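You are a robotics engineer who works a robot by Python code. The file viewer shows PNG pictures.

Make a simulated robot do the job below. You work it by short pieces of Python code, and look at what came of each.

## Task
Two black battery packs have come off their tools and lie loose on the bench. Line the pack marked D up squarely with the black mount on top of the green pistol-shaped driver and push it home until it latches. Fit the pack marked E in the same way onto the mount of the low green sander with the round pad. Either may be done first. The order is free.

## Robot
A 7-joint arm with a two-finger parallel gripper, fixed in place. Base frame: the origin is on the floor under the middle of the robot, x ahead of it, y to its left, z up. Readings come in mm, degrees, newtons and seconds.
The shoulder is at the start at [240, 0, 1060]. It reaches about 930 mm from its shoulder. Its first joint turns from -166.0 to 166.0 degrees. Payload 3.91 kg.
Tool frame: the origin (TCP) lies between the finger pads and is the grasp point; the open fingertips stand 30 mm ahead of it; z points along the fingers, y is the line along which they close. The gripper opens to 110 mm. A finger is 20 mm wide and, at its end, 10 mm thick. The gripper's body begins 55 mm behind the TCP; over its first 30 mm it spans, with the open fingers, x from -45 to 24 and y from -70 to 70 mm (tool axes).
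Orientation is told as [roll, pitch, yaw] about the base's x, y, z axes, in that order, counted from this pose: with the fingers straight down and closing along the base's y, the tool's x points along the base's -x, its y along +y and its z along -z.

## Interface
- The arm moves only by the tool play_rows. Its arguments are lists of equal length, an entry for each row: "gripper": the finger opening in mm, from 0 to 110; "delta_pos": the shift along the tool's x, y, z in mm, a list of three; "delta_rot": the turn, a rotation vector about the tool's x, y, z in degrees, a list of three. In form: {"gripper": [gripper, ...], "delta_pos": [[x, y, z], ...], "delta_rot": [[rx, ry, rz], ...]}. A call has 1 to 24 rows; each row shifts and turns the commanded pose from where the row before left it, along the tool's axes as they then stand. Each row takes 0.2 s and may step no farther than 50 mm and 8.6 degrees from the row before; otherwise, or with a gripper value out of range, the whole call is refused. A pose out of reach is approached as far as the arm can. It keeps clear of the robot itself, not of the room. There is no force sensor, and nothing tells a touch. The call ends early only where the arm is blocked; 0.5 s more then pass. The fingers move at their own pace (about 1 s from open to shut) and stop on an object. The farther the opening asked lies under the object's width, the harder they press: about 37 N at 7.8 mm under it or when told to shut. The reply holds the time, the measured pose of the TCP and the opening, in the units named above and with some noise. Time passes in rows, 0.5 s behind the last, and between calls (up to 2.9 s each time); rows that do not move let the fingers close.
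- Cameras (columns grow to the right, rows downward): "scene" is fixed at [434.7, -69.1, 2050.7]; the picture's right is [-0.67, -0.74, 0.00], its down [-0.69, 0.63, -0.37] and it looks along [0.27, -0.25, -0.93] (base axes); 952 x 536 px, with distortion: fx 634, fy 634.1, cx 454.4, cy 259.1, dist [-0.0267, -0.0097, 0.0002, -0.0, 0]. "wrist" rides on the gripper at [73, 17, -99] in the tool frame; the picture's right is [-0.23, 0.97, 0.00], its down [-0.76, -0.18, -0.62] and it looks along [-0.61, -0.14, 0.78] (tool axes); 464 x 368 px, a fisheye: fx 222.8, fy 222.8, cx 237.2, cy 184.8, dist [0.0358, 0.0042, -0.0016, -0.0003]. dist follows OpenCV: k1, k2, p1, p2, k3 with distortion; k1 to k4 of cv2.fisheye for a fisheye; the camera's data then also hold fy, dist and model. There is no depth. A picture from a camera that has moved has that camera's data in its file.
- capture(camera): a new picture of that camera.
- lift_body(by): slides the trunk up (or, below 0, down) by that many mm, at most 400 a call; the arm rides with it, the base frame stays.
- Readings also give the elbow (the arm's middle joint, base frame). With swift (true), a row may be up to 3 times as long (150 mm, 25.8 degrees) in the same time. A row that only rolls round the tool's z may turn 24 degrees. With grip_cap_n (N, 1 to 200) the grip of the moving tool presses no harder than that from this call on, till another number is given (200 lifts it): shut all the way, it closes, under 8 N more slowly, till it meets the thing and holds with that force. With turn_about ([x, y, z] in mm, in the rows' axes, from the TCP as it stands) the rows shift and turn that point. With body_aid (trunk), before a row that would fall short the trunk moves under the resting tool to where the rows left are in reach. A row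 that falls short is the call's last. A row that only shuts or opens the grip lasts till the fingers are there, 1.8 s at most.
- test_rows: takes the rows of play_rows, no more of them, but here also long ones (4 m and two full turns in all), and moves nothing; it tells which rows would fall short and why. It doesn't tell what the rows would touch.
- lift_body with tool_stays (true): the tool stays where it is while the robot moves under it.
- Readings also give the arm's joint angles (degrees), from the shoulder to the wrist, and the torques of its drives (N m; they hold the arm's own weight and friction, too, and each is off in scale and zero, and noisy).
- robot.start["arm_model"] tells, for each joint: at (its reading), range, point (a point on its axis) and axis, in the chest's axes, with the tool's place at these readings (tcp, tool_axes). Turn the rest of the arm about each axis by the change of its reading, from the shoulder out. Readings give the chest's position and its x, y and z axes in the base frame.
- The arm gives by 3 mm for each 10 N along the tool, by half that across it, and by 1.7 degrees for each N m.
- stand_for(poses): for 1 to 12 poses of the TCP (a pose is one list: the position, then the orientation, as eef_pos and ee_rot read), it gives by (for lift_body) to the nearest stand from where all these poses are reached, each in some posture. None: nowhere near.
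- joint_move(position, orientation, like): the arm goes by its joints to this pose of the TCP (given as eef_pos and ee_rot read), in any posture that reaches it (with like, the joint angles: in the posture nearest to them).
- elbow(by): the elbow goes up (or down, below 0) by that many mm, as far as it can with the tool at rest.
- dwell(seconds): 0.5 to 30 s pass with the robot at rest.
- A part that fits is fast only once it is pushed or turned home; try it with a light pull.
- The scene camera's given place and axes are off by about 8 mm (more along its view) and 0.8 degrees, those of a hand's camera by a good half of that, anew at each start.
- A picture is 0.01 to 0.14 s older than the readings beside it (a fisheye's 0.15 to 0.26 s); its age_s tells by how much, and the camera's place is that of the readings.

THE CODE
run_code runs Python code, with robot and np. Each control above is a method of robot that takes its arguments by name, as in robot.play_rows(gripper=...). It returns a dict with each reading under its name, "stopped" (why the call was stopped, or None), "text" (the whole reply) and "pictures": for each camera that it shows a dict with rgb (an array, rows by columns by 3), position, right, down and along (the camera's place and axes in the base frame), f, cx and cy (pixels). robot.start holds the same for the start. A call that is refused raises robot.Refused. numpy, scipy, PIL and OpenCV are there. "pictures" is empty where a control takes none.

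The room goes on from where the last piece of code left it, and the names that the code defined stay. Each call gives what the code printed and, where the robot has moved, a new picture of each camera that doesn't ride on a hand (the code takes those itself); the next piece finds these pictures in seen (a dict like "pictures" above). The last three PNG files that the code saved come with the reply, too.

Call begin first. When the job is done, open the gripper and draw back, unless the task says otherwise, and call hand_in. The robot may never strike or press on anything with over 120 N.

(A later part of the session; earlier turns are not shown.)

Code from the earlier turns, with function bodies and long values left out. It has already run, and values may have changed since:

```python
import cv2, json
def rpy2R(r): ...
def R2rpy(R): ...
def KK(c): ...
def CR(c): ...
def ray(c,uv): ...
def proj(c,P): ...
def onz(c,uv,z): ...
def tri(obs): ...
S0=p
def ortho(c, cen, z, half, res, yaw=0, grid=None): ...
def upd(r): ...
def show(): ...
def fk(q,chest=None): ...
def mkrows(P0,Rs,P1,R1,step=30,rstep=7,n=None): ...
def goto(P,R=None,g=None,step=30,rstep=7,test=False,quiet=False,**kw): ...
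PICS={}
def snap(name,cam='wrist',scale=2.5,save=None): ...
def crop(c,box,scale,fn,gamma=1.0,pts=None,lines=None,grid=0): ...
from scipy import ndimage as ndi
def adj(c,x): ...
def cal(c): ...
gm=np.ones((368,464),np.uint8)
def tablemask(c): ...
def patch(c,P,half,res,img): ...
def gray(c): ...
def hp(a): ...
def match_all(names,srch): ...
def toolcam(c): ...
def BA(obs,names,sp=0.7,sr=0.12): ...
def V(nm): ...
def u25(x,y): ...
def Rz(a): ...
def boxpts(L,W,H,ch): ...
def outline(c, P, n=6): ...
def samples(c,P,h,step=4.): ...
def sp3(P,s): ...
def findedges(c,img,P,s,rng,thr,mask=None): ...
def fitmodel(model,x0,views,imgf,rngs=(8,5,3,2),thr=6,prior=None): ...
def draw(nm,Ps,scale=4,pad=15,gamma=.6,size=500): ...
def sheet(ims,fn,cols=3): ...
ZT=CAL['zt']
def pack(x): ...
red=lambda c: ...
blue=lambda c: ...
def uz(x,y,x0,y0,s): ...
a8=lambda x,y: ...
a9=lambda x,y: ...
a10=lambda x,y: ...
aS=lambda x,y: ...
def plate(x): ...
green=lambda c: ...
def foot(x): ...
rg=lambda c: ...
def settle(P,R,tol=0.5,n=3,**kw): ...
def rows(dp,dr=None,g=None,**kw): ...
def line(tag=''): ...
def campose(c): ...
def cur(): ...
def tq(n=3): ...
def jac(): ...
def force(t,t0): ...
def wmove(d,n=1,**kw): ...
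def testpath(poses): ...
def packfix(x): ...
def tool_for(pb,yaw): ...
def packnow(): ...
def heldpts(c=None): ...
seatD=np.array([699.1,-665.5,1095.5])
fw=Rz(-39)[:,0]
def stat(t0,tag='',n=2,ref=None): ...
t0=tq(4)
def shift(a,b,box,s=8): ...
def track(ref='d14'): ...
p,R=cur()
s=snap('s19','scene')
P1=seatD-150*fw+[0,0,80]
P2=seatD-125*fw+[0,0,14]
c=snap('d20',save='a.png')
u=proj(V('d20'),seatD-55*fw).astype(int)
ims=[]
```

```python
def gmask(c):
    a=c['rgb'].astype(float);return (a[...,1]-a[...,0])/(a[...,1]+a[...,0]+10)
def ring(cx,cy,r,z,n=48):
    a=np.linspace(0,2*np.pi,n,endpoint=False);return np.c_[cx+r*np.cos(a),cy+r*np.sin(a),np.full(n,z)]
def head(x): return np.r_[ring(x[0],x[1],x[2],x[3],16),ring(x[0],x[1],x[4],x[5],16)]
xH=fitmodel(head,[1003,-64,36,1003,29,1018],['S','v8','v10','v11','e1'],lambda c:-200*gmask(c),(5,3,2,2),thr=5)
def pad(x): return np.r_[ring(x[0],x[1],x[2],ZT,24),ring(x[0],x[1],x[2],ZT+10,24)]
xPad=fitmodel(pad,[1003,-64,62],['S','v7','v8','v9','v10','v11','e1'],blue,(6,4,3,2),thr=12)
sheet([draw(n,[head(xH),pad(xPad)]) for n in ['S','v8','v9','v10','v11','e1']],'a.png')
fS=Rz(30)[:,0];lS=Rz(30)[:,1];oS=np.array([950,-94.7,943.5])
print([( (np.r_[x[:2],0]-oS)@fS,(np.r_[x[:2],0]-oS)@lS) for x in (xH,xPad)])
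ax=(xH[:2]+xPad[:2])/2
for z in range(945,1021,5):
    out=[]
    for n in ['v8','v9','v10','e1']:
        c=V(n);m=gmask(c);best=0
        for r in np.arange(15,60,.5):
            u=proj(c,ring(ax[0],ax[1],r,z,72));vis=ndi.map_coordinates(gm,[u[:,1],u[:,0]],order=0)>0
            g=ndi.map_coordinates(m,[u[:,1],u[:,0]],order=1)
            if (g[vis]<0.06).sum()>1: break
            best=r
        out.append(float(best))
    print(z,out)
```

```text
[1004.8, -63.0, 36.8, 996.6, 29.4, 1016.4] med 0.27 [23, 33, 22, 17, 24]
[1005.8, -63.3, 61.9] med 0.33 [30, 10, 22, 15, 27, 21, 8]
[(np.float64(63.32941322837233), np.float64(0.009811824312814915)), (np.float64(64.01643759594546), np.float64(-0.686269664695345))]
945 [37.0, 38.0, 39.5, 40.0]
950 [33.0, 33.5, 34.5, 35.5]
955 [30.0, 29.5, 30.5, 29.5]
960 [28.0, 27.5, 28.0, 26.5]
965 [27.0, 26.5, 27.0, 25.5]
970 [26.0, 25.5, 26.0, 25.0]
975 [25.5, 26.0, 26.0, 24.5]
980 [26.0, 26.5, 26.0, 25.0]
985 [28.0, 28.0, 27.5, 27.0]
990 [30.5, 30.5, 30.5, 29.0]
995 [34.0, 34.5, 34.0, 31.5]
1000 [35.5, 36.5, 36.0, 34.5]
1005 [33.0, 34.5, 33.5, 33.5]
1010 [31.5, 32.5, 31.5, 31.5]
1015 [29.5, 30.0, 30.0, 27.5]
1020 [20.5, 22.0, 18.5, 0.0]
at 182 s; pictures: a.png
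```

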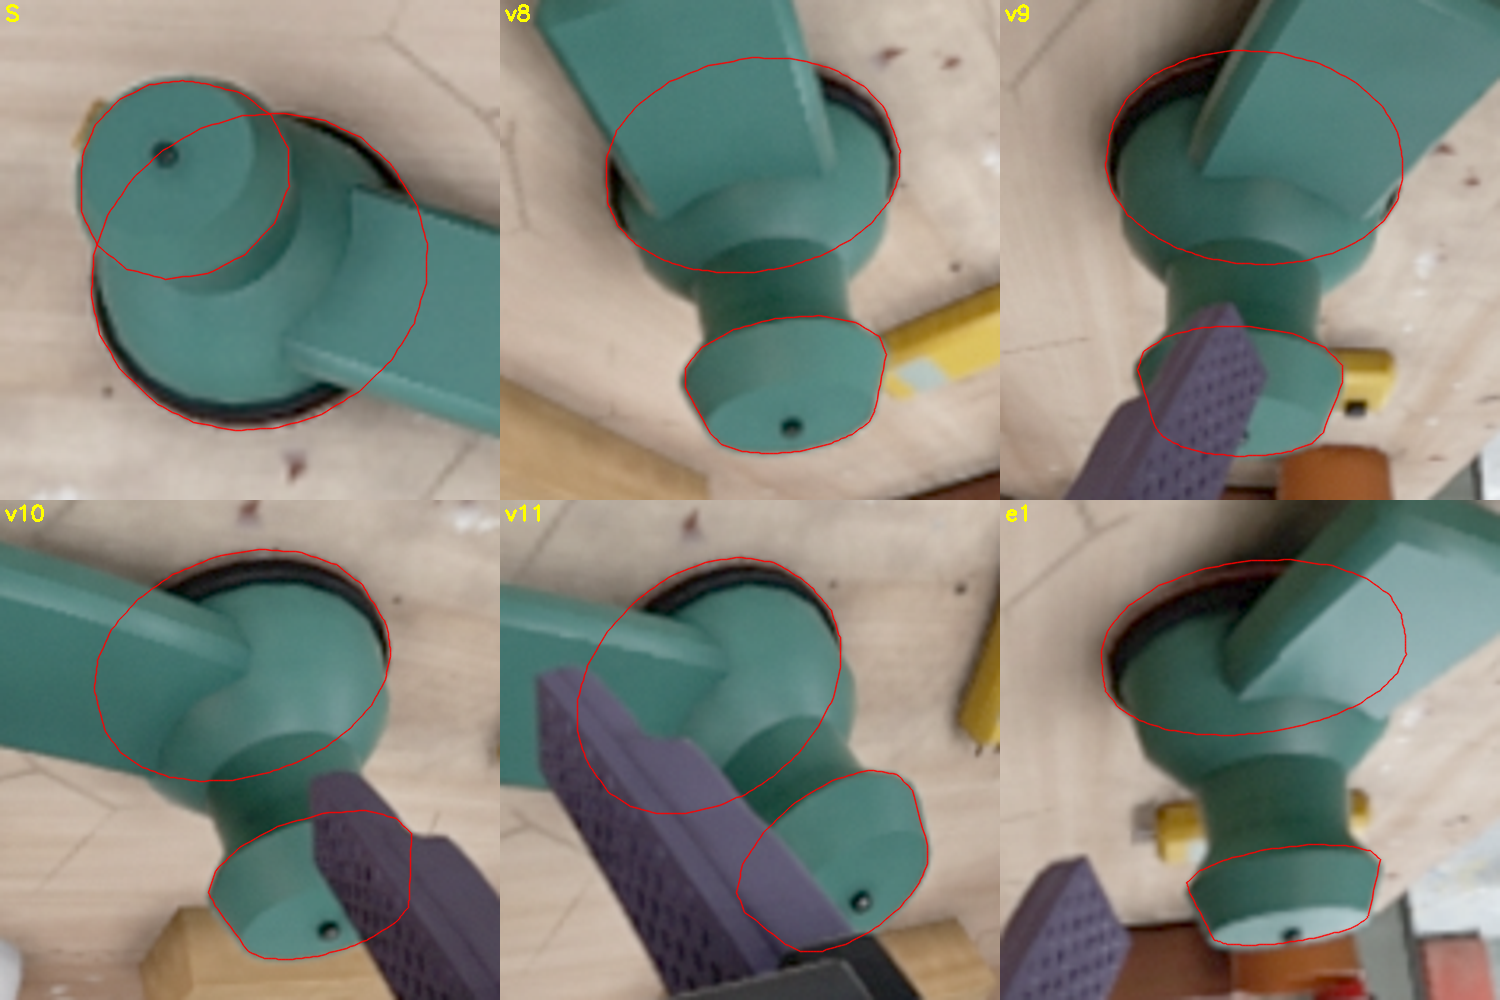

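```python
axS=oS+63.7*fS-0.3*lS;print(axS)
oE=[0,15,45];fE=Rz(225)[:,0];cE=np.array([774.3,-145.4,ZT])
gE=cE+8*fE+[0,0,36]
print(testpath([([790,-200,1090],[0,-15,50]),(gE+[0,0,110],oE),(gE,oE),(gE+[0,0,130],oE),(gE+[0,0,130],[0,15,130]),(axS-95*fS+[0,0,130],[0,15,210]),(axS-80*fS+[0,0,25],[0,15,210])]))
goto([790,-200,1090],[0,-15,50],step=20,rstep=6)
goto(gE+[0,0,110],oE,step=20,rstep=6)
goto(gE+[0,0,60],oE,step=15)
upd(robot.dwell(seconds=0.5));snap('e2')
xe2=fitmodel(packfix,[774.3,-145.4,45,0],['e2'],blue,(5,3,2),thr=4)
sheet([draw('e2',[packfix(xe2)],size=700)],'a.png',1)
```

```text
[1005.3  -63.1  943.5]
every row is in reach
at [ 789.8 -200.2 1088.9] [-0.5, -15.0, 50.2] err [-0.2 -0.2 -1.1] 0.52 q [-18.4, 105.2, 87.9, 84.3, 88.9, 99.6, 64.9] elb [582.6, 76.2, 1256.4] gap 109.8
at [ 768.5 -151.1 1045.8] [0.1, 15.2, 45.3] err [-0.1 -0.1  1.3] 0.32 q [-30.3, 92.2, 80.1, 83.6, 73.7, 97.5, 78.9] elb [566.6, 152.5, 1178.3] gap 109.8
at [ 767.7 -150.7  994.3] [0.1, 14.8, 44.9] err [-0.9  0.4 -0.2] 0.29 q [-30.9, 88.5, 83.7, 85.1, 77.3, 93.9, 79.9] elb [567.7, 154.0, 1153.6] gap 109.8
[773.4, -145.5, 45.0, 1.1] med 0.01 [121]
at 188 s; pictures: scene, a.png
```

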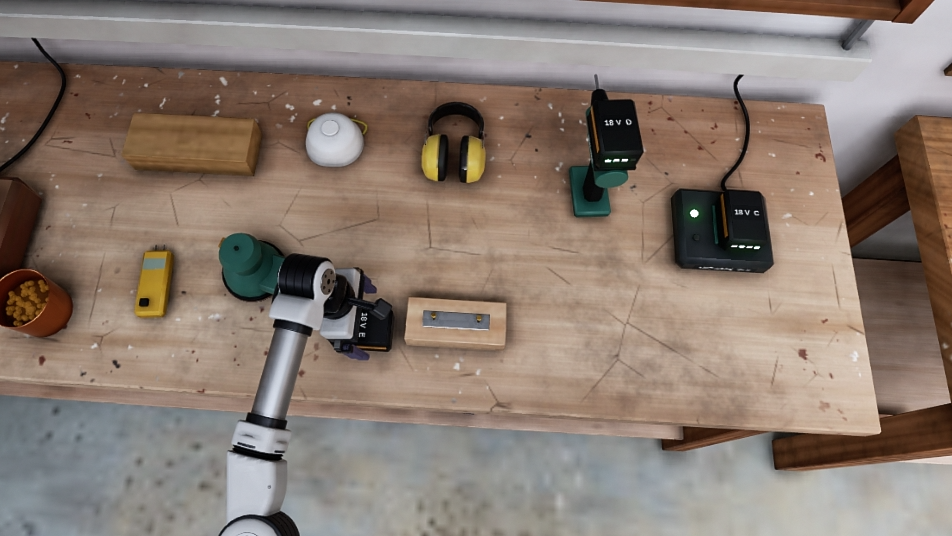

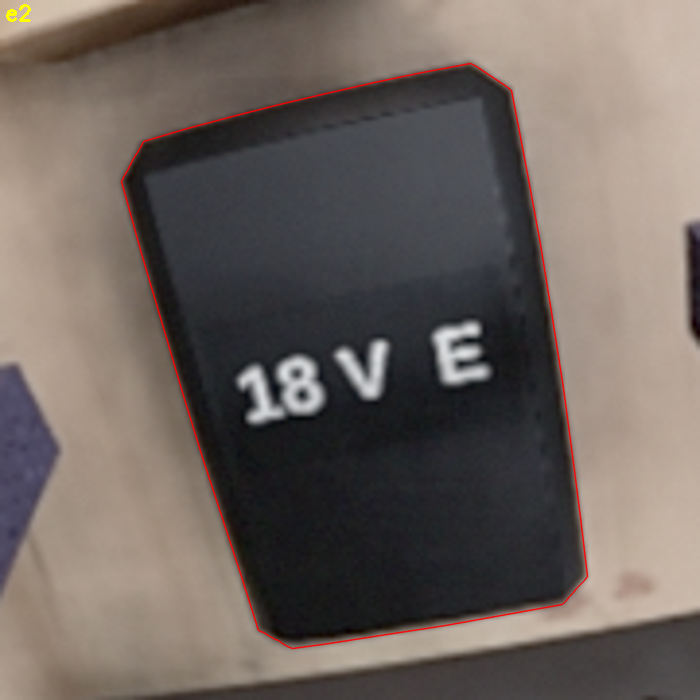

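```python
goto(gE+[0,0,15],oE,step=12);t0=tq(2)
goto(gE+[0,0,0.5],oE,step=5);print(force(tq(2),t0))
rows([[0,0,0]],g=0);upd(robot.dwell(seconds=0.5));line('closed')
snap('e3');pg,Rg=cur();pgm=(pg+campose(PICS['e3'])[0])/2;print(pg,campose(PICS['e3'])[0],R2rpy(Rg))
xe3=fitmodel(packfix,[774,-145.4,45,0],['e3'],blue,(6,4,3,2),thr=4)
goto(pg+[0,0,130],oE,step=15);upd(robot.dwell(seconds=0.5));line('lifted')
snap('e4')
sheet([draw('e3',[packfix(xe3)],size=700)],'b.png',1)
sheet([cv2.resize(PICS[n]['rgb'],(812,644),interpolation=cv2.INTER_CUBIC) for n in('e3','e4')],'a.png',2)
```

```text
at [ 767.8 -151.9  948.1] [0.1, 14.9, 44.9] err [-0.8 -0.8 -1.4] 0.27 q [-31.0, 85.2, 86.8, 85.2, 80.3, 90.7, 80.8] elb [566.2, 155.5, 1128.2] gap 109.8
at [ 768.5 -151.9  935.5] [0.1, 14.9, 44.9] err [-0.1 -0.8  0.5] 0.23 q [-31.1, 84.3, 87.7, 85.1, 81.2, 89.7, 81.1] elb [566.3, 155.6, 1124.7] gap 109.8
[ 0.3 -0.3 -0.   0.1  0.1  0. ]
closed 193.5 [769.3, -152.2, 934.8] [0.1, 15.3, 45.0] [-31.1, 84.2, 87.6, 84.8, 80.9, 89.7, 81.4] [ 769.2 -150.8  935.3] [-0.46, 17.42, -9.96, 2.49, -0.33, -0.51, 0.15] 71.8
[ 768.9 -151.8  935.8] [ 768.3 -152.2  934.7] [ 0.1 15.3 45. ]
[774.2, -146.6, 44.9, 1.2] med 0.02 [108]
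at [ 768.9 -152.  1065.6] [0.2, 14.9, 45.0] err [-0.1 -0.3 -0.2] 0.2 q [-29.8, 94.1, 79.3, 82.7, 72.3, 98.7, 78.9] elb [569.7, 147.0, 1188.7] gap 71.8
lifted 196.2 [769.8, -152.3, 1064.4] [0.2, 15.0, 45.0] [-29.7, 94.1, 79.3, 82.6, 72.3, 98.8, 79.0] [ 769.4 -151.7 1065.2] [0.06, 20.18, -11.39, 1.02, -0.58, -0.4, 0.13] 71.8
at 196 s; pictures: scene, b.png, a.png
```

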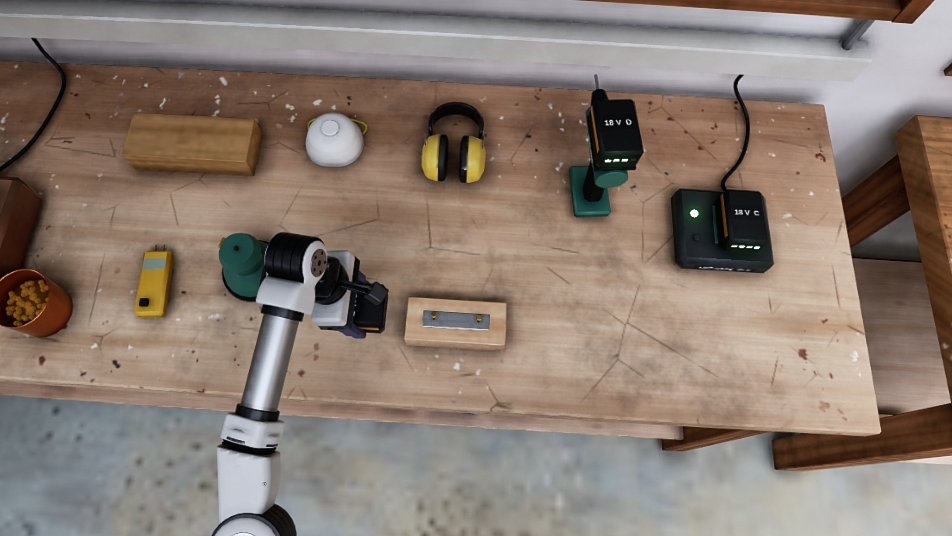

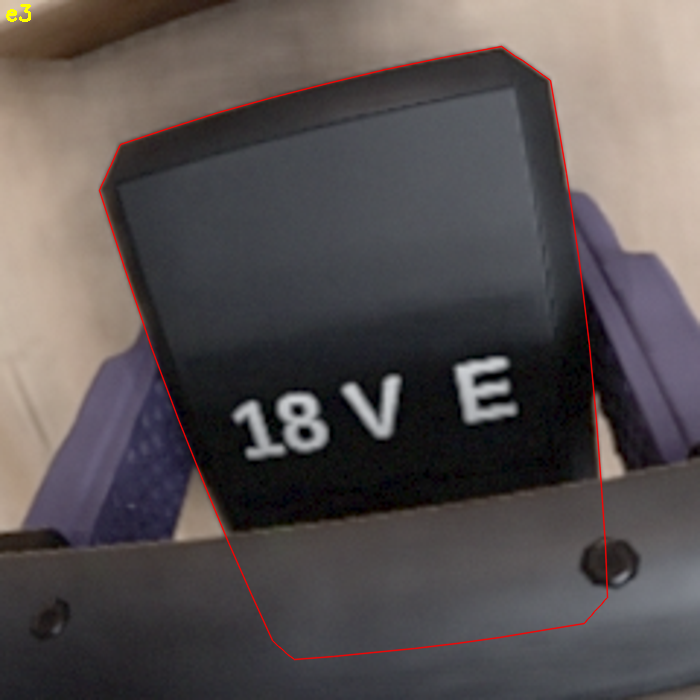

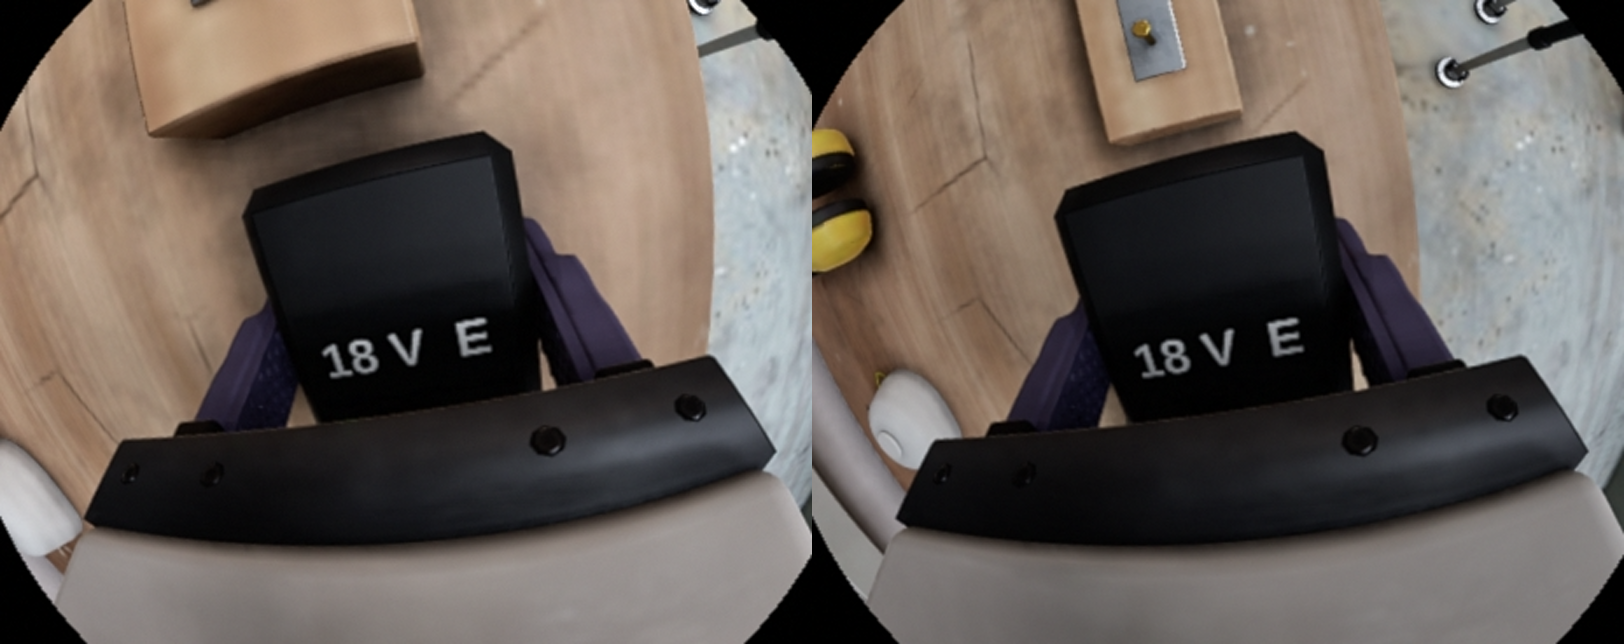

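```python
pc=campose(PICS['e3'])[0]
HP=Rg.T@(np.array([774.2,-146.6,ZT+0.7])-pc);HR=Rg.T@Rz(224.95);print(HP)
fw=fS;lf=lS;seat=axS-100*fS
for yw,P in [(280,[770,-155,1035]),(335,[765,-160,1035]),(390,[800,-170,1035])]:
    r=goto(*tool_for(P,yw),step=20,rstep=6)
goto(*tool_for(seat+[0,0,85],30),step=15)
upd(robot.dwell(seconds=0.5));print(packnow())
c=snap('e5');snap('s5','scene')
def shelf(): return boxpts(105,72,24,6)@Rz(30).T+oS-19.5*fS-[0,0,12]
sheet([draw('e5',[heldpts(c),head(xH),shelf()],size=800,pad=40),draw('s5',[heldpts(c),head(xH),shelf()],size=800,pad=40)],'a.png',2)
```

```text
[-17.2  -0.2  32.1]
at [ 770.7 -162.9 1069. ] [0.0, 15.5, 100.1] err [-0.5  0.1 -1.4] 0.25 q [-35.5, 96.3, 80.6, 93.9, 77.6, 84.4, 20.3] elb [551.3, 180.4, 1204.4] gap 71.8
at [ 772.3 -163.3 1070.3] [-0.2, 15.4, 154.8] err [-0.   0.2 -0.2] 0.41 q [-35.4, 104.3, 86.2, 100.7, 85.7, 79.6, -41.7] elb [542.7, 172.5, 1252.7] gap 71.8
at [ 807.1 -166.3 1070.3] [0.3, 15.3, -149.7] err [-0.  -0.3 -0.2] 0.29 q [-24.9, 109.1, 94.0, 88.7, 86.0, 87.2, -93.6] elb [564.6, 108.3, 1278.6] gap 71.8
at [ 925.1 -109.8 1062.6] [0.3, 15.1, -149.9] err [-0.7 -0.6 -1.4] 0.29 q [-17.8, 104.2, 97.5, 59.4, 88.1, 85.7, -71.2] elb [584.2, 77.0, 1245.6] gap 71.8
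(array([ 917.9, -113.3, 1027.8]), array([-0.2,  0.2, 30. ]))
at 207 s; pictures: scene, a.png
```

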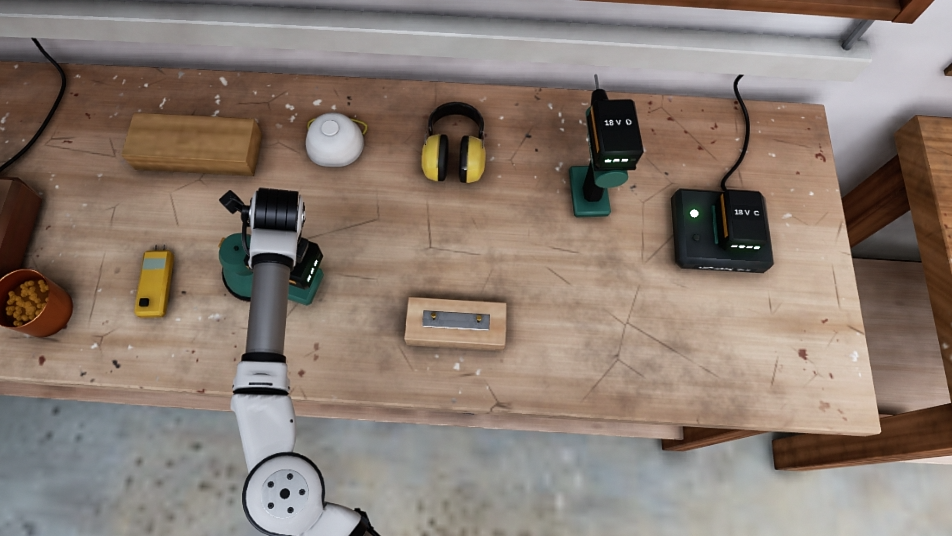

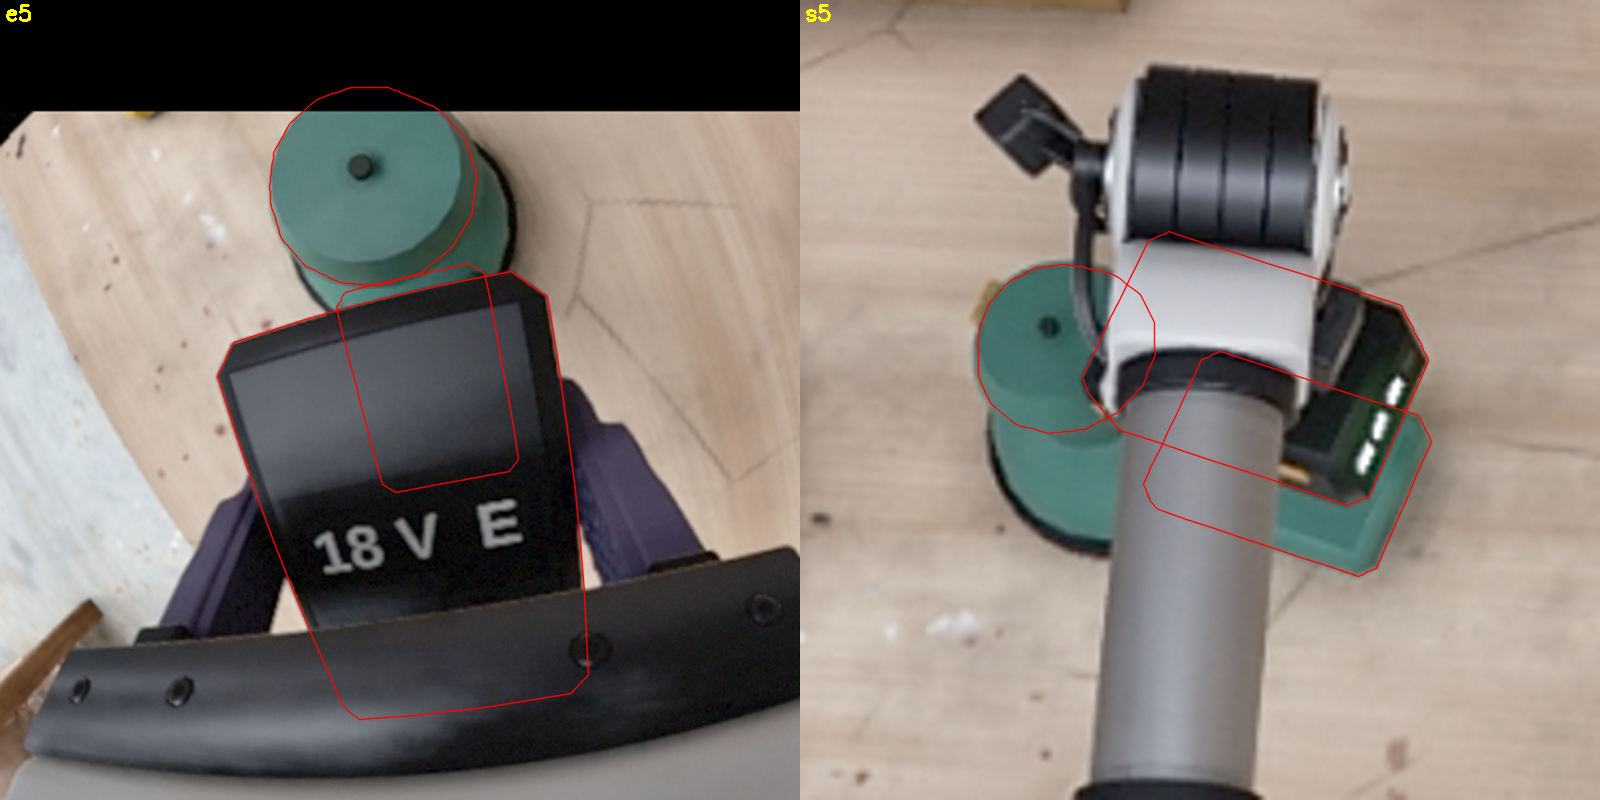

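```python
seat=axS-98*fS
goto(*tool_for(seat+[0,0,62],30),step=8);t0=tq(2)
for z in (48,34,22,12):
    goto(*tool_for(seat+[0,0,z],30),step=5,quiet=True);f=stat(t0,str(z))
    if np.linalg.norm(f[:3])>4: break
else:
    t0=tq(4)
    for i in range(12):
        wmove([0,0,-1.5]);f=stat(t0,str(i))
        if f[2]>3.5: break
c=snap('e6');snap('s6','scene')
sheet([draw('e6',[heldpts(c),head(xH)],size=800,pad=20),draw('s6',[heldpts(c),head(xH),shelf()],size=800,pad=40)],'a.png',2)
```

```text
at [ 928.2 -107.4 1042.3] [-0.2, 15.1, -150.0] err [0.6 0.8 1.3] 0.35 q [-17.6, 102.7, 98.6, 59.1, 89.0, 84.5, -71.3] elb [585.9, 74.8, 1236.6] gap 71.8
48 pack f/l/z [ 1.  -0.5 47.4] rpy [-0.1  0.1 30. ] F f/l/z [ 0.4 -0.9 -0.6] M [0.14, 0.05, 0.05] gap 71.8
34 pack f/l/z [-0.8 -0.5 34.5] rpy [-0.1  0.1 30. ] F f/l/z [ 0.5 -0.6 -0.1] M [0.13, 0.05, 0.05] gap 71.8
22 pack f/l/z [ 1.  -0.1 21.9] rpy [-0.  -0.3 29.7] F f/l/z [ 0.4 -0.5 -0.3] M [0.08, 0.06, 0.04] gap 71.8
12 pack f/l/z [-1.1  0.6 11.8] rpy [ 0.2  0.  30.1] F f/l/z [ 0.5 -0.6 -0.1] M [0.1, 0.09, 0.01] gap 71.8
0 pack f/l/z [-0.4  1.2 11.7] rpy [ 0.2 -0.  30.1] F f/l/z [-0.1  0.   0. ] M [0.02, -0.01, -0.0] gap 71.8
1 pack f/l/z [-0.2  0.7  9.4] rpy [ 0.2  0.  30.1] F f/l/z [-0.   0.2 -0.3] M [-0.04, 0.0, -0.03] gap 71.8
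2 pack f/l/z [-0.7  1.4  7.1] rpy [ 0.2 -0.  30.1] F f/l/z [ 0.2 -0.1 -0.3] M [0.03, -0.0, -0.02] gap 71.8
3 pack f/l/z [-0.6  0.5  6.1] rpy [ 0.2  0.  30.1] F f/l/z [-0.1  0.2 -0.2] M [-0.05, -0.03, -0.02] gap 71.8
4 pack f/l/z [-0.2  0.8  4.6] rpy [ 0.2 -0.  30.1] F f/l/z [ 0.2 -0.1 -0.2] M [0.06, 0.03, 0.02] gap 71.8
5 pack f/l/z [-0.8  0.9  3. ] rpy [ 0.2  0.  30.1] F f/l/z [ 0.1 -0.1 -0.1] M [0.03, 0.01, -0.01] gap 71.8
6 pack f/l/z [-1.   0.9  1.4] rpy [ 0.2  0.  30.1] F f/l/z [-0.3 -0.   0.4] M [0.01, -0.0, 0.0] gap 71.8
7 pack f/l/z [-0.8  1.3  1.2] rpy [ 0.2 -0.  30. ] F f/l/z [-0.8 -0.6  1.1] M [0.04, 0.03, -0.01] gap 71.8
8 pack f/l/z [-0.9  0.8  0.8] rpy [ 0.2 -0.2 30.1] F f/l/z [-1.3  0.4  3.8] M [0.01, -0.01, -0.03] gap 71.8
at 232 s; pictures: scene, a.png
```

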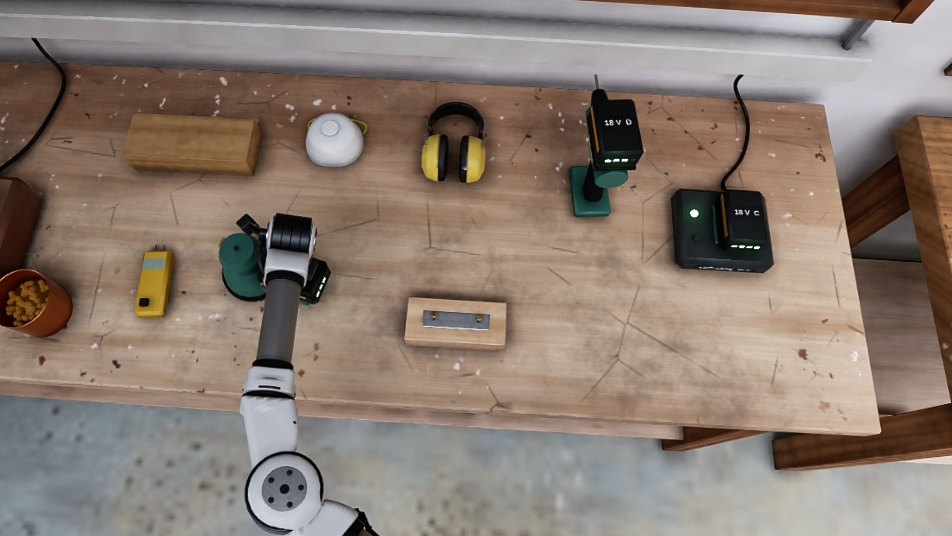

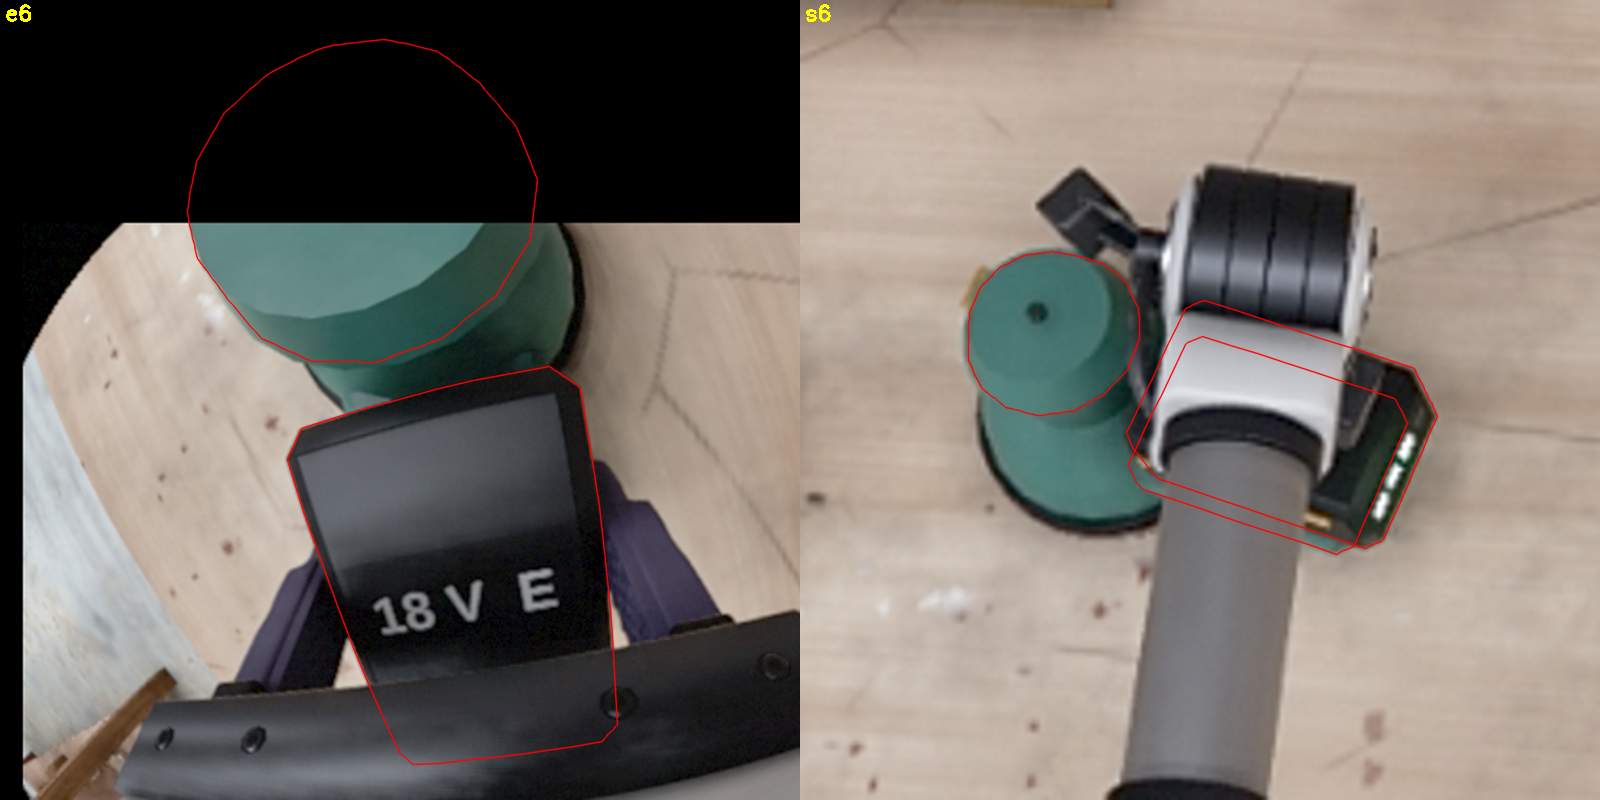

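```python
def trackE(ref='e6'):
    c=snap('tmp');s=snap('tmps','scene')
    print('    sander-in-wrist',shift(PICS[ref],c,(115,3,200,72),14),'text',shift(PICS[ref],c,(185,175,285,222)),'bench',shift(PICS[ref],c,(325,15,385,110),14),'scene head',shift(S0,s,(216,228,246,262)),'pad',shift(S0,s,(216,278,256,305)))
trackE()
n=0
for i in range(5):
    wmove([0,0,-1.5]);n+=1;f=stat(t0,'push');trackE()
    if f[2]>11: break
wmove([0,0,1.5*n],n);f=stat(t0,'back');trackE()
for i in range(5):
    wmove([0,0,1.5]);f=stat(t0,'pull');trackE()
    if f[2]<-5 or packnow()[0][2]>seat[2]+4: break
```

```text
sander-in-wrist (0.0, 0.01) text (0.0, 0.0) bench (-0.02, 0.01) scene head (-0.2, 0.19) pad (-0.01, 0.05)
push pack f/l/z [-1.6  0.9 -0.3] rpy [ 0.2 -0.2 30. ] F f/l/z [-3.2  0.2  5.6] M [0.02, -0.04, 0.0] gap 71.8
    sander-in-wrist (-2.24, -1.69) text (0.0, 0.0) bench (-0.23, -0.64) scene head (-0.18, 0.14) pad (-0.01, 0.05)
push pack f/l/z [-1.4  1.  -0.4] rpy [ 0.1 -0.2 30.1] F f/l/z [-3.1  0.1  7.4] M [0.04, -0.02, 0.05] gap 71.8
    sander-in-wrist (-2.11, -1.88) text (0.0, -0.01) bench (-0.39, -0.57) scene head (-0.22, 0.16) pad (-0.02, 0.06)
push pack f/l/z [-1.5  0.5 -0.4] rpy [ 0.  -0.3 30.1] F f/l/z [-2.9  0.  10.6] M [0.11, 0.04, 0.08] gap 71.8
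    sander-in-wrist (-2.22, -2.02) text (0.0, -0.01) bench (-0.53, -0.9) scene head (-0.2, 0.18) pad (-0.03, 0.08)
push pack f/l/z [-1.6  0.6 -0.9] rpy [ 0.  -0.1 30.1] F f/l/z [-2.9  0.5 12.5] M [0.01, 0.0, 0.02] gap 71.8
    sander-in-wrist (-2.32, -2.03) text (0.0, -0.01) bench (-0.57, -1.08) scene head (-0.22, 0.17) pad (-0.03, 0.08)
back pack f/l/z [-1.8  1.  -0.4] rpy [ 0.2 -0.1 30. ] F f/l/z [-2.8  0.2  4. ] M [0.03, 0.02, -0.02] gap 71.8
    sander-in-wrist (-3.01, -1.86) text (0.0, 0.0) bench (-0.24, -1.08) scene head (-0.18, 0.17) pad (-0.01, 0.06)
pull pack f/l/z [-1.2  1.   0.9] rpy [ 0.2  0.  30. ] F f/l/z [-0.3  0.2  0.5] M [0.03, 0.05, -0.01] gap 71.8
    sander-in-wrist (-1.56, -0.35) text (-0.01, -0.0) bench (-0.53, -0.92) scene head (-0.2, 0.21) pad (-0.01, 0.06)
pull pack f/l/z [-1.4 -0.1  2.5] rpy [ 0.2  0.  29.9] F f/l/z [-0.1  0.2 -0. ] M [-0.03, -0.02, -0.04] gap 71.8
    sander-in-wrist (0.6, 1.71) text (-0.0, -0.01) bench (-1.13, 0.03) scene head (-0.18, 0.21) pad (-0.01, 0.07)
pull pack f/l/z [-0.5  0.6  3.2] rpy [ 0.2  0.1 30. ] F f/l/z [-0.   0.1  0.2] M [0.0, 0.01, -0.01] gap 71.8
    sander-in-wrist (1.89, 3.18) text (-0.0, 0.0) bench (-1.7, 0.55) scene head (-0.21, 0.23) pad (-0.01, 0.06)
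pull pack f/l/z [0.2 0.7 4.6] rpy [ 0.2  0.1 30. ] F f/l/z [ 0.2 -0.2 -0.1] M [0.05, 0.05, 0.0] gap 71.8
    sander-in-wrist (5.55, 5.01) text (0.0, 0.0) bench (-2.21, 1.4) scene head (-0.21, 0.22) pad (-0.02, 0.07)
at 246 s; pictures: scene
```

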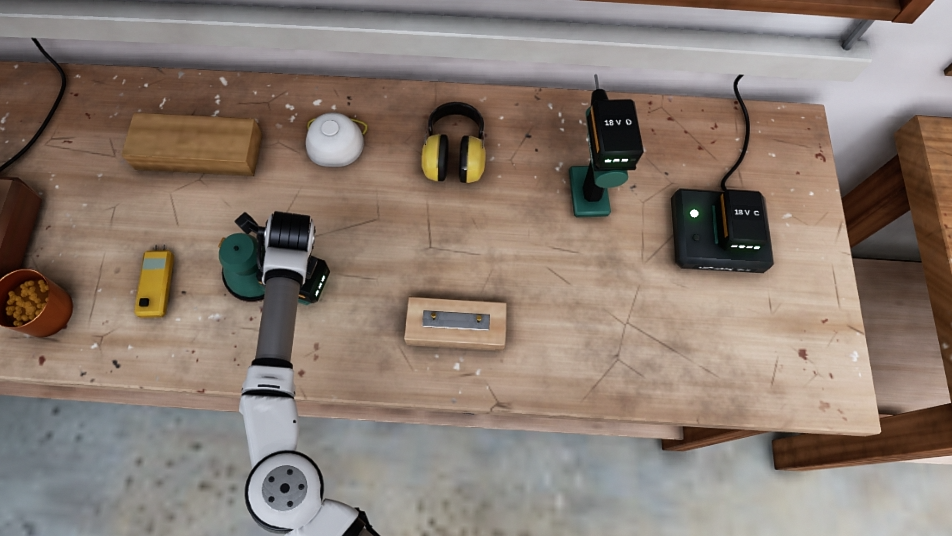

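```python
seat=axS-100*fS
goto(*tool_for(seat-2.5*fS+[0,0,5],30),step=3);t0=tq(4);stat(t0,'free')
for i in range(10):
    wmove([0,0,-1.0]);f=stat(t0,str(i));trackE()
    if f[2]>8: break
```

```text
at [ 922.5 -110.1  984.3] [-0.1, 15.3, -150.0] err [-1.1  0.3  0.3] 0.24 q [-18.6, 98.9, 101.2, 62.9, 91.8, 80.1, -74.8] elb [586.5, 81.9, 1211.8] gap 71.8
free pack f/l/z [-3.4  0.5  5.4] rpy [ 0.2  0.  30.1] F f/l/z [-0.  -0.2 -0.1] M [0.02, -0.01, 0.01] gap 71.8
0 pack f/l/z [-3.3  0.6  3.3] rpy [ 0.2  0.1 30.1] F f/l/z [ 0.2 -0.3 -0.4] M [0.04, -0.03, 0.02] gap 71.8
    sander-in-wrist (-2.55, -8.21) text (-0.0, -0.0) bench (-2.83, -4.24) scene head (-0.12, 0.11) pad (-0.01, 0.06)
1 pack f/l/z [-3.3 -0.1  3.2] rpy [ 0.2  0.  30.1] F f/l/z [-0.   0.2 -0.2] M [-0.03, -0.03, -0.01] gap 71.8
    sander-in-wrist (-5.67, -9.68) text (0.0, 0.0) bench (-3.21, -4.88) scene head (-0.09, 0.08) pad (-0.02, 0.06)
2 pack f/l/z [-4.1  0.6  1.3] rpy [ 0.2  0.  30.1] F f/l/z [ 0.1  0.  -0.1] M [-0.01, 0.02, -0.01] gap 71.8
    sander-in-wrist (-6.63, -11.41) text (0.0, 0.0) bench (-2.15, -5.52) scene head (-0.11, 0.09) pad (-0.01, 0.06)
3 pack f/l/z [-3.7  0.7  0.5] rpy [ 0.2  0.1 30.1] F f/l/z [ 0.3 -0.3 -0.3] M [0.06, 0.06, 0.03] gap 71.8
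    sander-in-wrist (-8.25, -10.52) text (-0.01, -0.01) bench (-1.82, -5.28) scene head (-0.11, 0.1) pad (-0.02, 0.06)
4 pack f/l/z [-4.1  0.2  0.2] rpy [ 0.  -0.  29.9] F f/l/z [ 0.  -0.9  1.4] M [0.04, -0.05, 0.01] gap 71.8
    sander-in-wrist (-8.47, -12.09) text (0.0, -0.0) bench (-1.87, -5.79) scene head (-0.08, 0.1) pad (-0.02, 0.07)
5 pack f/l/z [-4.2  0.2  0.2] rpy [ 0.  -0.  29.9] F f/l/z [ 0.1 -0.3  1.6] M [-0.06, -0.03, -0.04] gap 71.8
    sander-in-wrist (-8.2, -12.25) text (0.0, -0.0) bench (-1.76, -5.86) scene head (-0.07, 0.11) pad (-0.02, 0.07)
6 pack f/l/z [-3.8  1.2 -0.7] rpy [-0. -0. 30.] F f/l/z [ 0.2 -0.8  4.1] M [0.08, 0.05, 0.02] gap 71.8
    sander-in-wrist (-6.92, -13.32) text (0.0, -0.0) bench (-0.99, -5.95) scene head (-0.08, 0.11) pad (-0.02, 0.06)
7 pack f/l/z [-3.8  0.7 -0.6] rpy [-0.  -0.1 30. ] F f/l/z [-0.2  0.2  6.7] M [-0.19, -0.19, 0.0] gap 71.8
    sander-in-wrist (-6.7, -13.46) text (0.0, -0.01) bench (-1.02, -5.81) scene head (-0.11, 0.13) pad (-0.04, 0.09)
8 pack f/l/z [-4.1  0.8 -1.2] rpy [-0. -0. 30.] F f/l/z [ 0.6 -0.5  8.7] M [0.01, -0.02, 0.0] gap 71.8
    sander-in-wrist (-6.68, -13.48) text (-0.01, -0.01) bench (-1.02, -5.82) scene head (-0.1, 0.12) pad (-0.04, 0.12)
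at 262 s; pictures: scene
```

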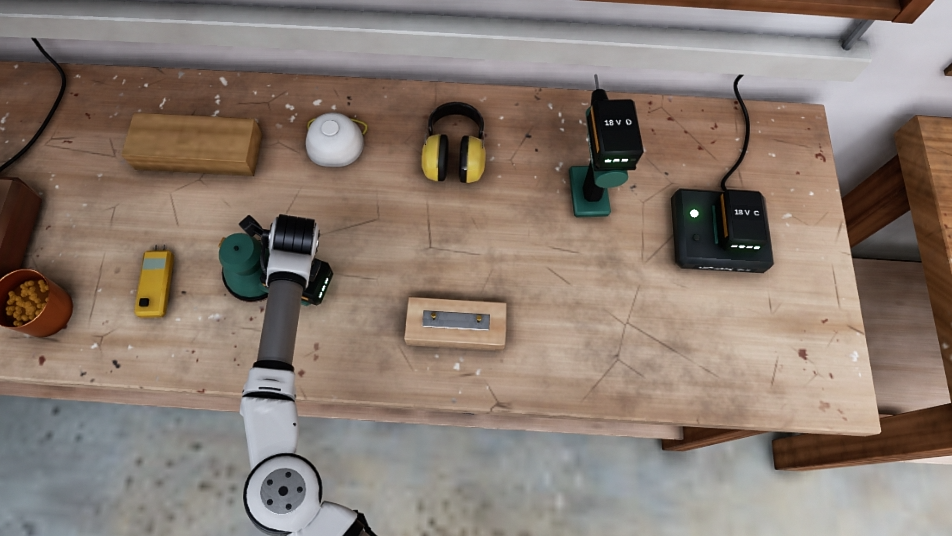

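```python
wmove([0,0,3.],2);f=stat(t0,'unload');trackE()
wmove([0,0,1.]);f=stat(t0,'unload');trackE()
wmove([0,0,.8]);f=stat(t0,'unload');trackE()
snap('e7')
for i in range(10):
    wmove(-2*fS);f=stat(t0,str(i));trackE('e7');snap('e7')
    if np.hypot(f[0],f[1])>2.5 or abs(f[2])>4: break
```

```text
unload pack f/l/z [-4.4  0.5 -0.7] rpy [ 0. -0. 30.] F f/l/z [0.3 0.4 4.8] M [0.01, 0.04, 0.07] gap 71.8
    sander-in-wrist (-8, -14, 'edge') text (-0.0, 0.0) bench (-1.18, -6.09) scene head (-0.07, 0.13) pad (-0.03, 0.08)
unload pack f/l/z [-3.5  0.9 -0.5] rpy [ 0.1 -0.  30. ] F f/l/z [-0.2  0.1  2. ] M [-0.1, -0.01, -0.01] gap 71.8
    sander-in-wrist (-8, -14, 'edge') text (0.0, -0.0) bench (-1.44, -6.07) scene head (-0.08, 0.12) pad (-0.02, 0.06)
unload pack f/l/z [-3.7  0.6  0.8] rpy [ 0.1  0.  30.1] F f/l/z [-0.  -0.  -0.3] M [0.03, -0.02, -0.01] gap 71.8
    sander-in-wrist (-7.64, -10.99) text (-0.0, 0.0) bench (-1.46, -5.1) scene head (-0.12, 0.12) pad (-0.02, 0.06)
0 pack f/l/z [-5.7 -0.4  0.8] rpy [ 0.2 -0.  30. ] F f/l/z [ 0.2 -0.   0.1] M [-0.02, 0.0, 0.01] gap 71.8
    sander-in-wrist (-3.14, -6.07) text (0.0, -0.0) bench (-0.85, -2.91) scene head (-0.06, 0.08) pad (-0.02, 0.06)
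1 pack f/l/z [-7.4  0.3  0.3] rpy [ 0.2  0.  30.1] F f/l/z [-0.   0.1  0.2] M [-0.02, -0.02, -0.01] gap 71.8
    sander-in-wrist (-1.05, -4.28) text (0.0, 0.0) bench (-0.2, -1.83) scene head (-0.02, 0.06) pad (-0.01, 0.05)
2 pack f/l/z [-10.7  -0.6  -0. ] rpy [ 0.2 -0.  30. ] F f/l/z [ 0.5 -0.5  0.6] M [0.09, 0.08, 0.01] gap 71.8
    sander-in-wrist (-3.22, -6.02) text (0.0, -0.01) bench (-0.86, -2.88) scene head (0.02, 0.01) pad (-0.01, 0.07)
3 pack f/l/z [-11.3   0.6   0.3] rpy [ 0.2  0.1 30.1] F f/l/z [-0.1  0.1  0.2] M [-0.01, -0.04, -0.0] gap 71.8
    sander-in-wrist (-0.72, -3.17) text (0.0, 0.0) bench (-0.07, -1.37) scene head (0.02, -0.02) pad (-0.01, 0.07)
4 pack f/l/z [-13.   -0.9   0.3] rpy [ 0.1 -0.  30. ] F f/l/z [-0.2  0.1  1.1] M [-0.06, -0.02, -0.03] gap 71.8
    sander-in-wrist (-2.68, -3.32) text (0.01, -0.0) bench (-1.25, -1.72) scene head (0.05, -0.02) pad (-0.01, 0.06)
5 pack f/l/z [-14.8  -0.6   0.7] rpy [ 0.2 -0.  30. ] F f/l/z [-0.1  0.1  0.5] M [0.03, -0.02, 0.01] gap 71.8
    sander-in-wrist (-1.05, -3.95) text (0.0, 0.0) bench (-0.1, -1.88) scene head (0.02, -0.03) pad (-0.03, 0.08)
6 pack f/l/z [-15.6  -0.    0.9] rpy [ 0.2 -0.1 30. ] F f/l/z [-0.2  0.4  1.5] M [-0.04, -0.09, 0.01] gap 71.8
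    sander-in-wrist (-2.14, -4.64) text (0.0, 0.0) bench (-0.14, -1.96) scene head (0.03, -0.02) pad (-0.02, 0.07)
7 pack f/l/z [-18.8  -0.6  -0.4] rpy [ 0.1 -0.  30. ] F f/l/z [0.5 0.  2.2] M [-0.03, 0.02, 0.01] gap 71.8
    sander-in-wrist (-1.28, -3.73) text (0.01, 0.01) bench (-0.16, -1.89) scene head (0.05, -0.04) pad (-0.02, 0.06)
8 pack f/l/z [-20.7  -0.5   0.7] rpy [ 0.3  0.  30. ] F f/l/z [ 0.1 -0.1  0.2] M [0.0, 0.02, -0.02] gap 71.8
    sander-in-wrist (-1.77, -5.13) text (0.0, -0.0) bench (-0.88, -3.74) scene head (0.02, -0.06) pad (-0.02, 0.07)
9 pack f/l/z [-22.8   0.1   0. ] rpy [ 0.2 -0.  30.1] F f/l/z [-0.1  0.3  1.7] M [-0.03, -0.07, -0.0] gap 71.8
    sander-in-wrist (-1.44, -3.61) text (-0.0, -0.0) bench (-0.2, -2.01) scene head (0.02, -0.06) pad (-0.02, 0.06)
at 282 s; pictures: scene
```

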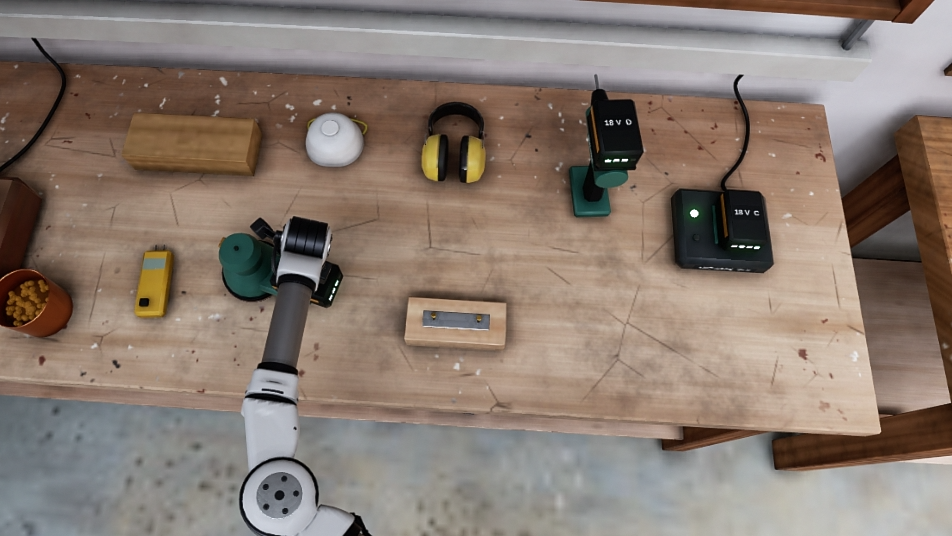

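```python
for i in range(3):
    wmove([0,0,1.5]);f=stat(t0,'pull');trackE('e7')
    if f[2]<-4: break
c=snap('e8',save='a.png');snap('s8','scene')
sheet([draw('s8',[heldpts(c),head(xH),shelf()],size=800,pad=40)],'b.png',1)
```

```text
pull pack f/l/z [-22.3  -0.7   1.6] rpy [ 0.2  0.  30.1] F f/l/z [ 0.1 -0.3  0.3] M [0.03, 0.01, 0.03] gap 71.8
    sander-in-wrist (0.76, 1.41) text (-0.0, -0.0) bench (-0.8, 0.19) scene head (0.02, -0.06) pad (-0.02, 0.06)
pull pack f/l/z [-23.5  -0.2   2.9] rpy [ 0.2  0.1 30. ] F f/l/z [-0.4  0.2  0.7] M [-0.03, -0.07, -0.01] gap 71.8
    sander-in-wrist (2.13, 0.92) text (-0.0, 0.0) bench (-1.02, 0.27) scene head (0.02, -0.06) pad (-0.02, 0.06)
pull pack f/l/z [-22.7  -0.3   4.1] rpy [ 0.2  0.1 30. ] F f/l/z [-0.2 -0.1  0.5] M [0.01, -0.03, 0.01] gap 71.8
    sander-in-wrist (2.83, 2.25) text (-0.0, 0.0) bench (-1.53, 0.57) scene head (0.03, -0.06) pad (-0.02, 0.06)
at 286 s; pictures: scene, a.png, b.png
```

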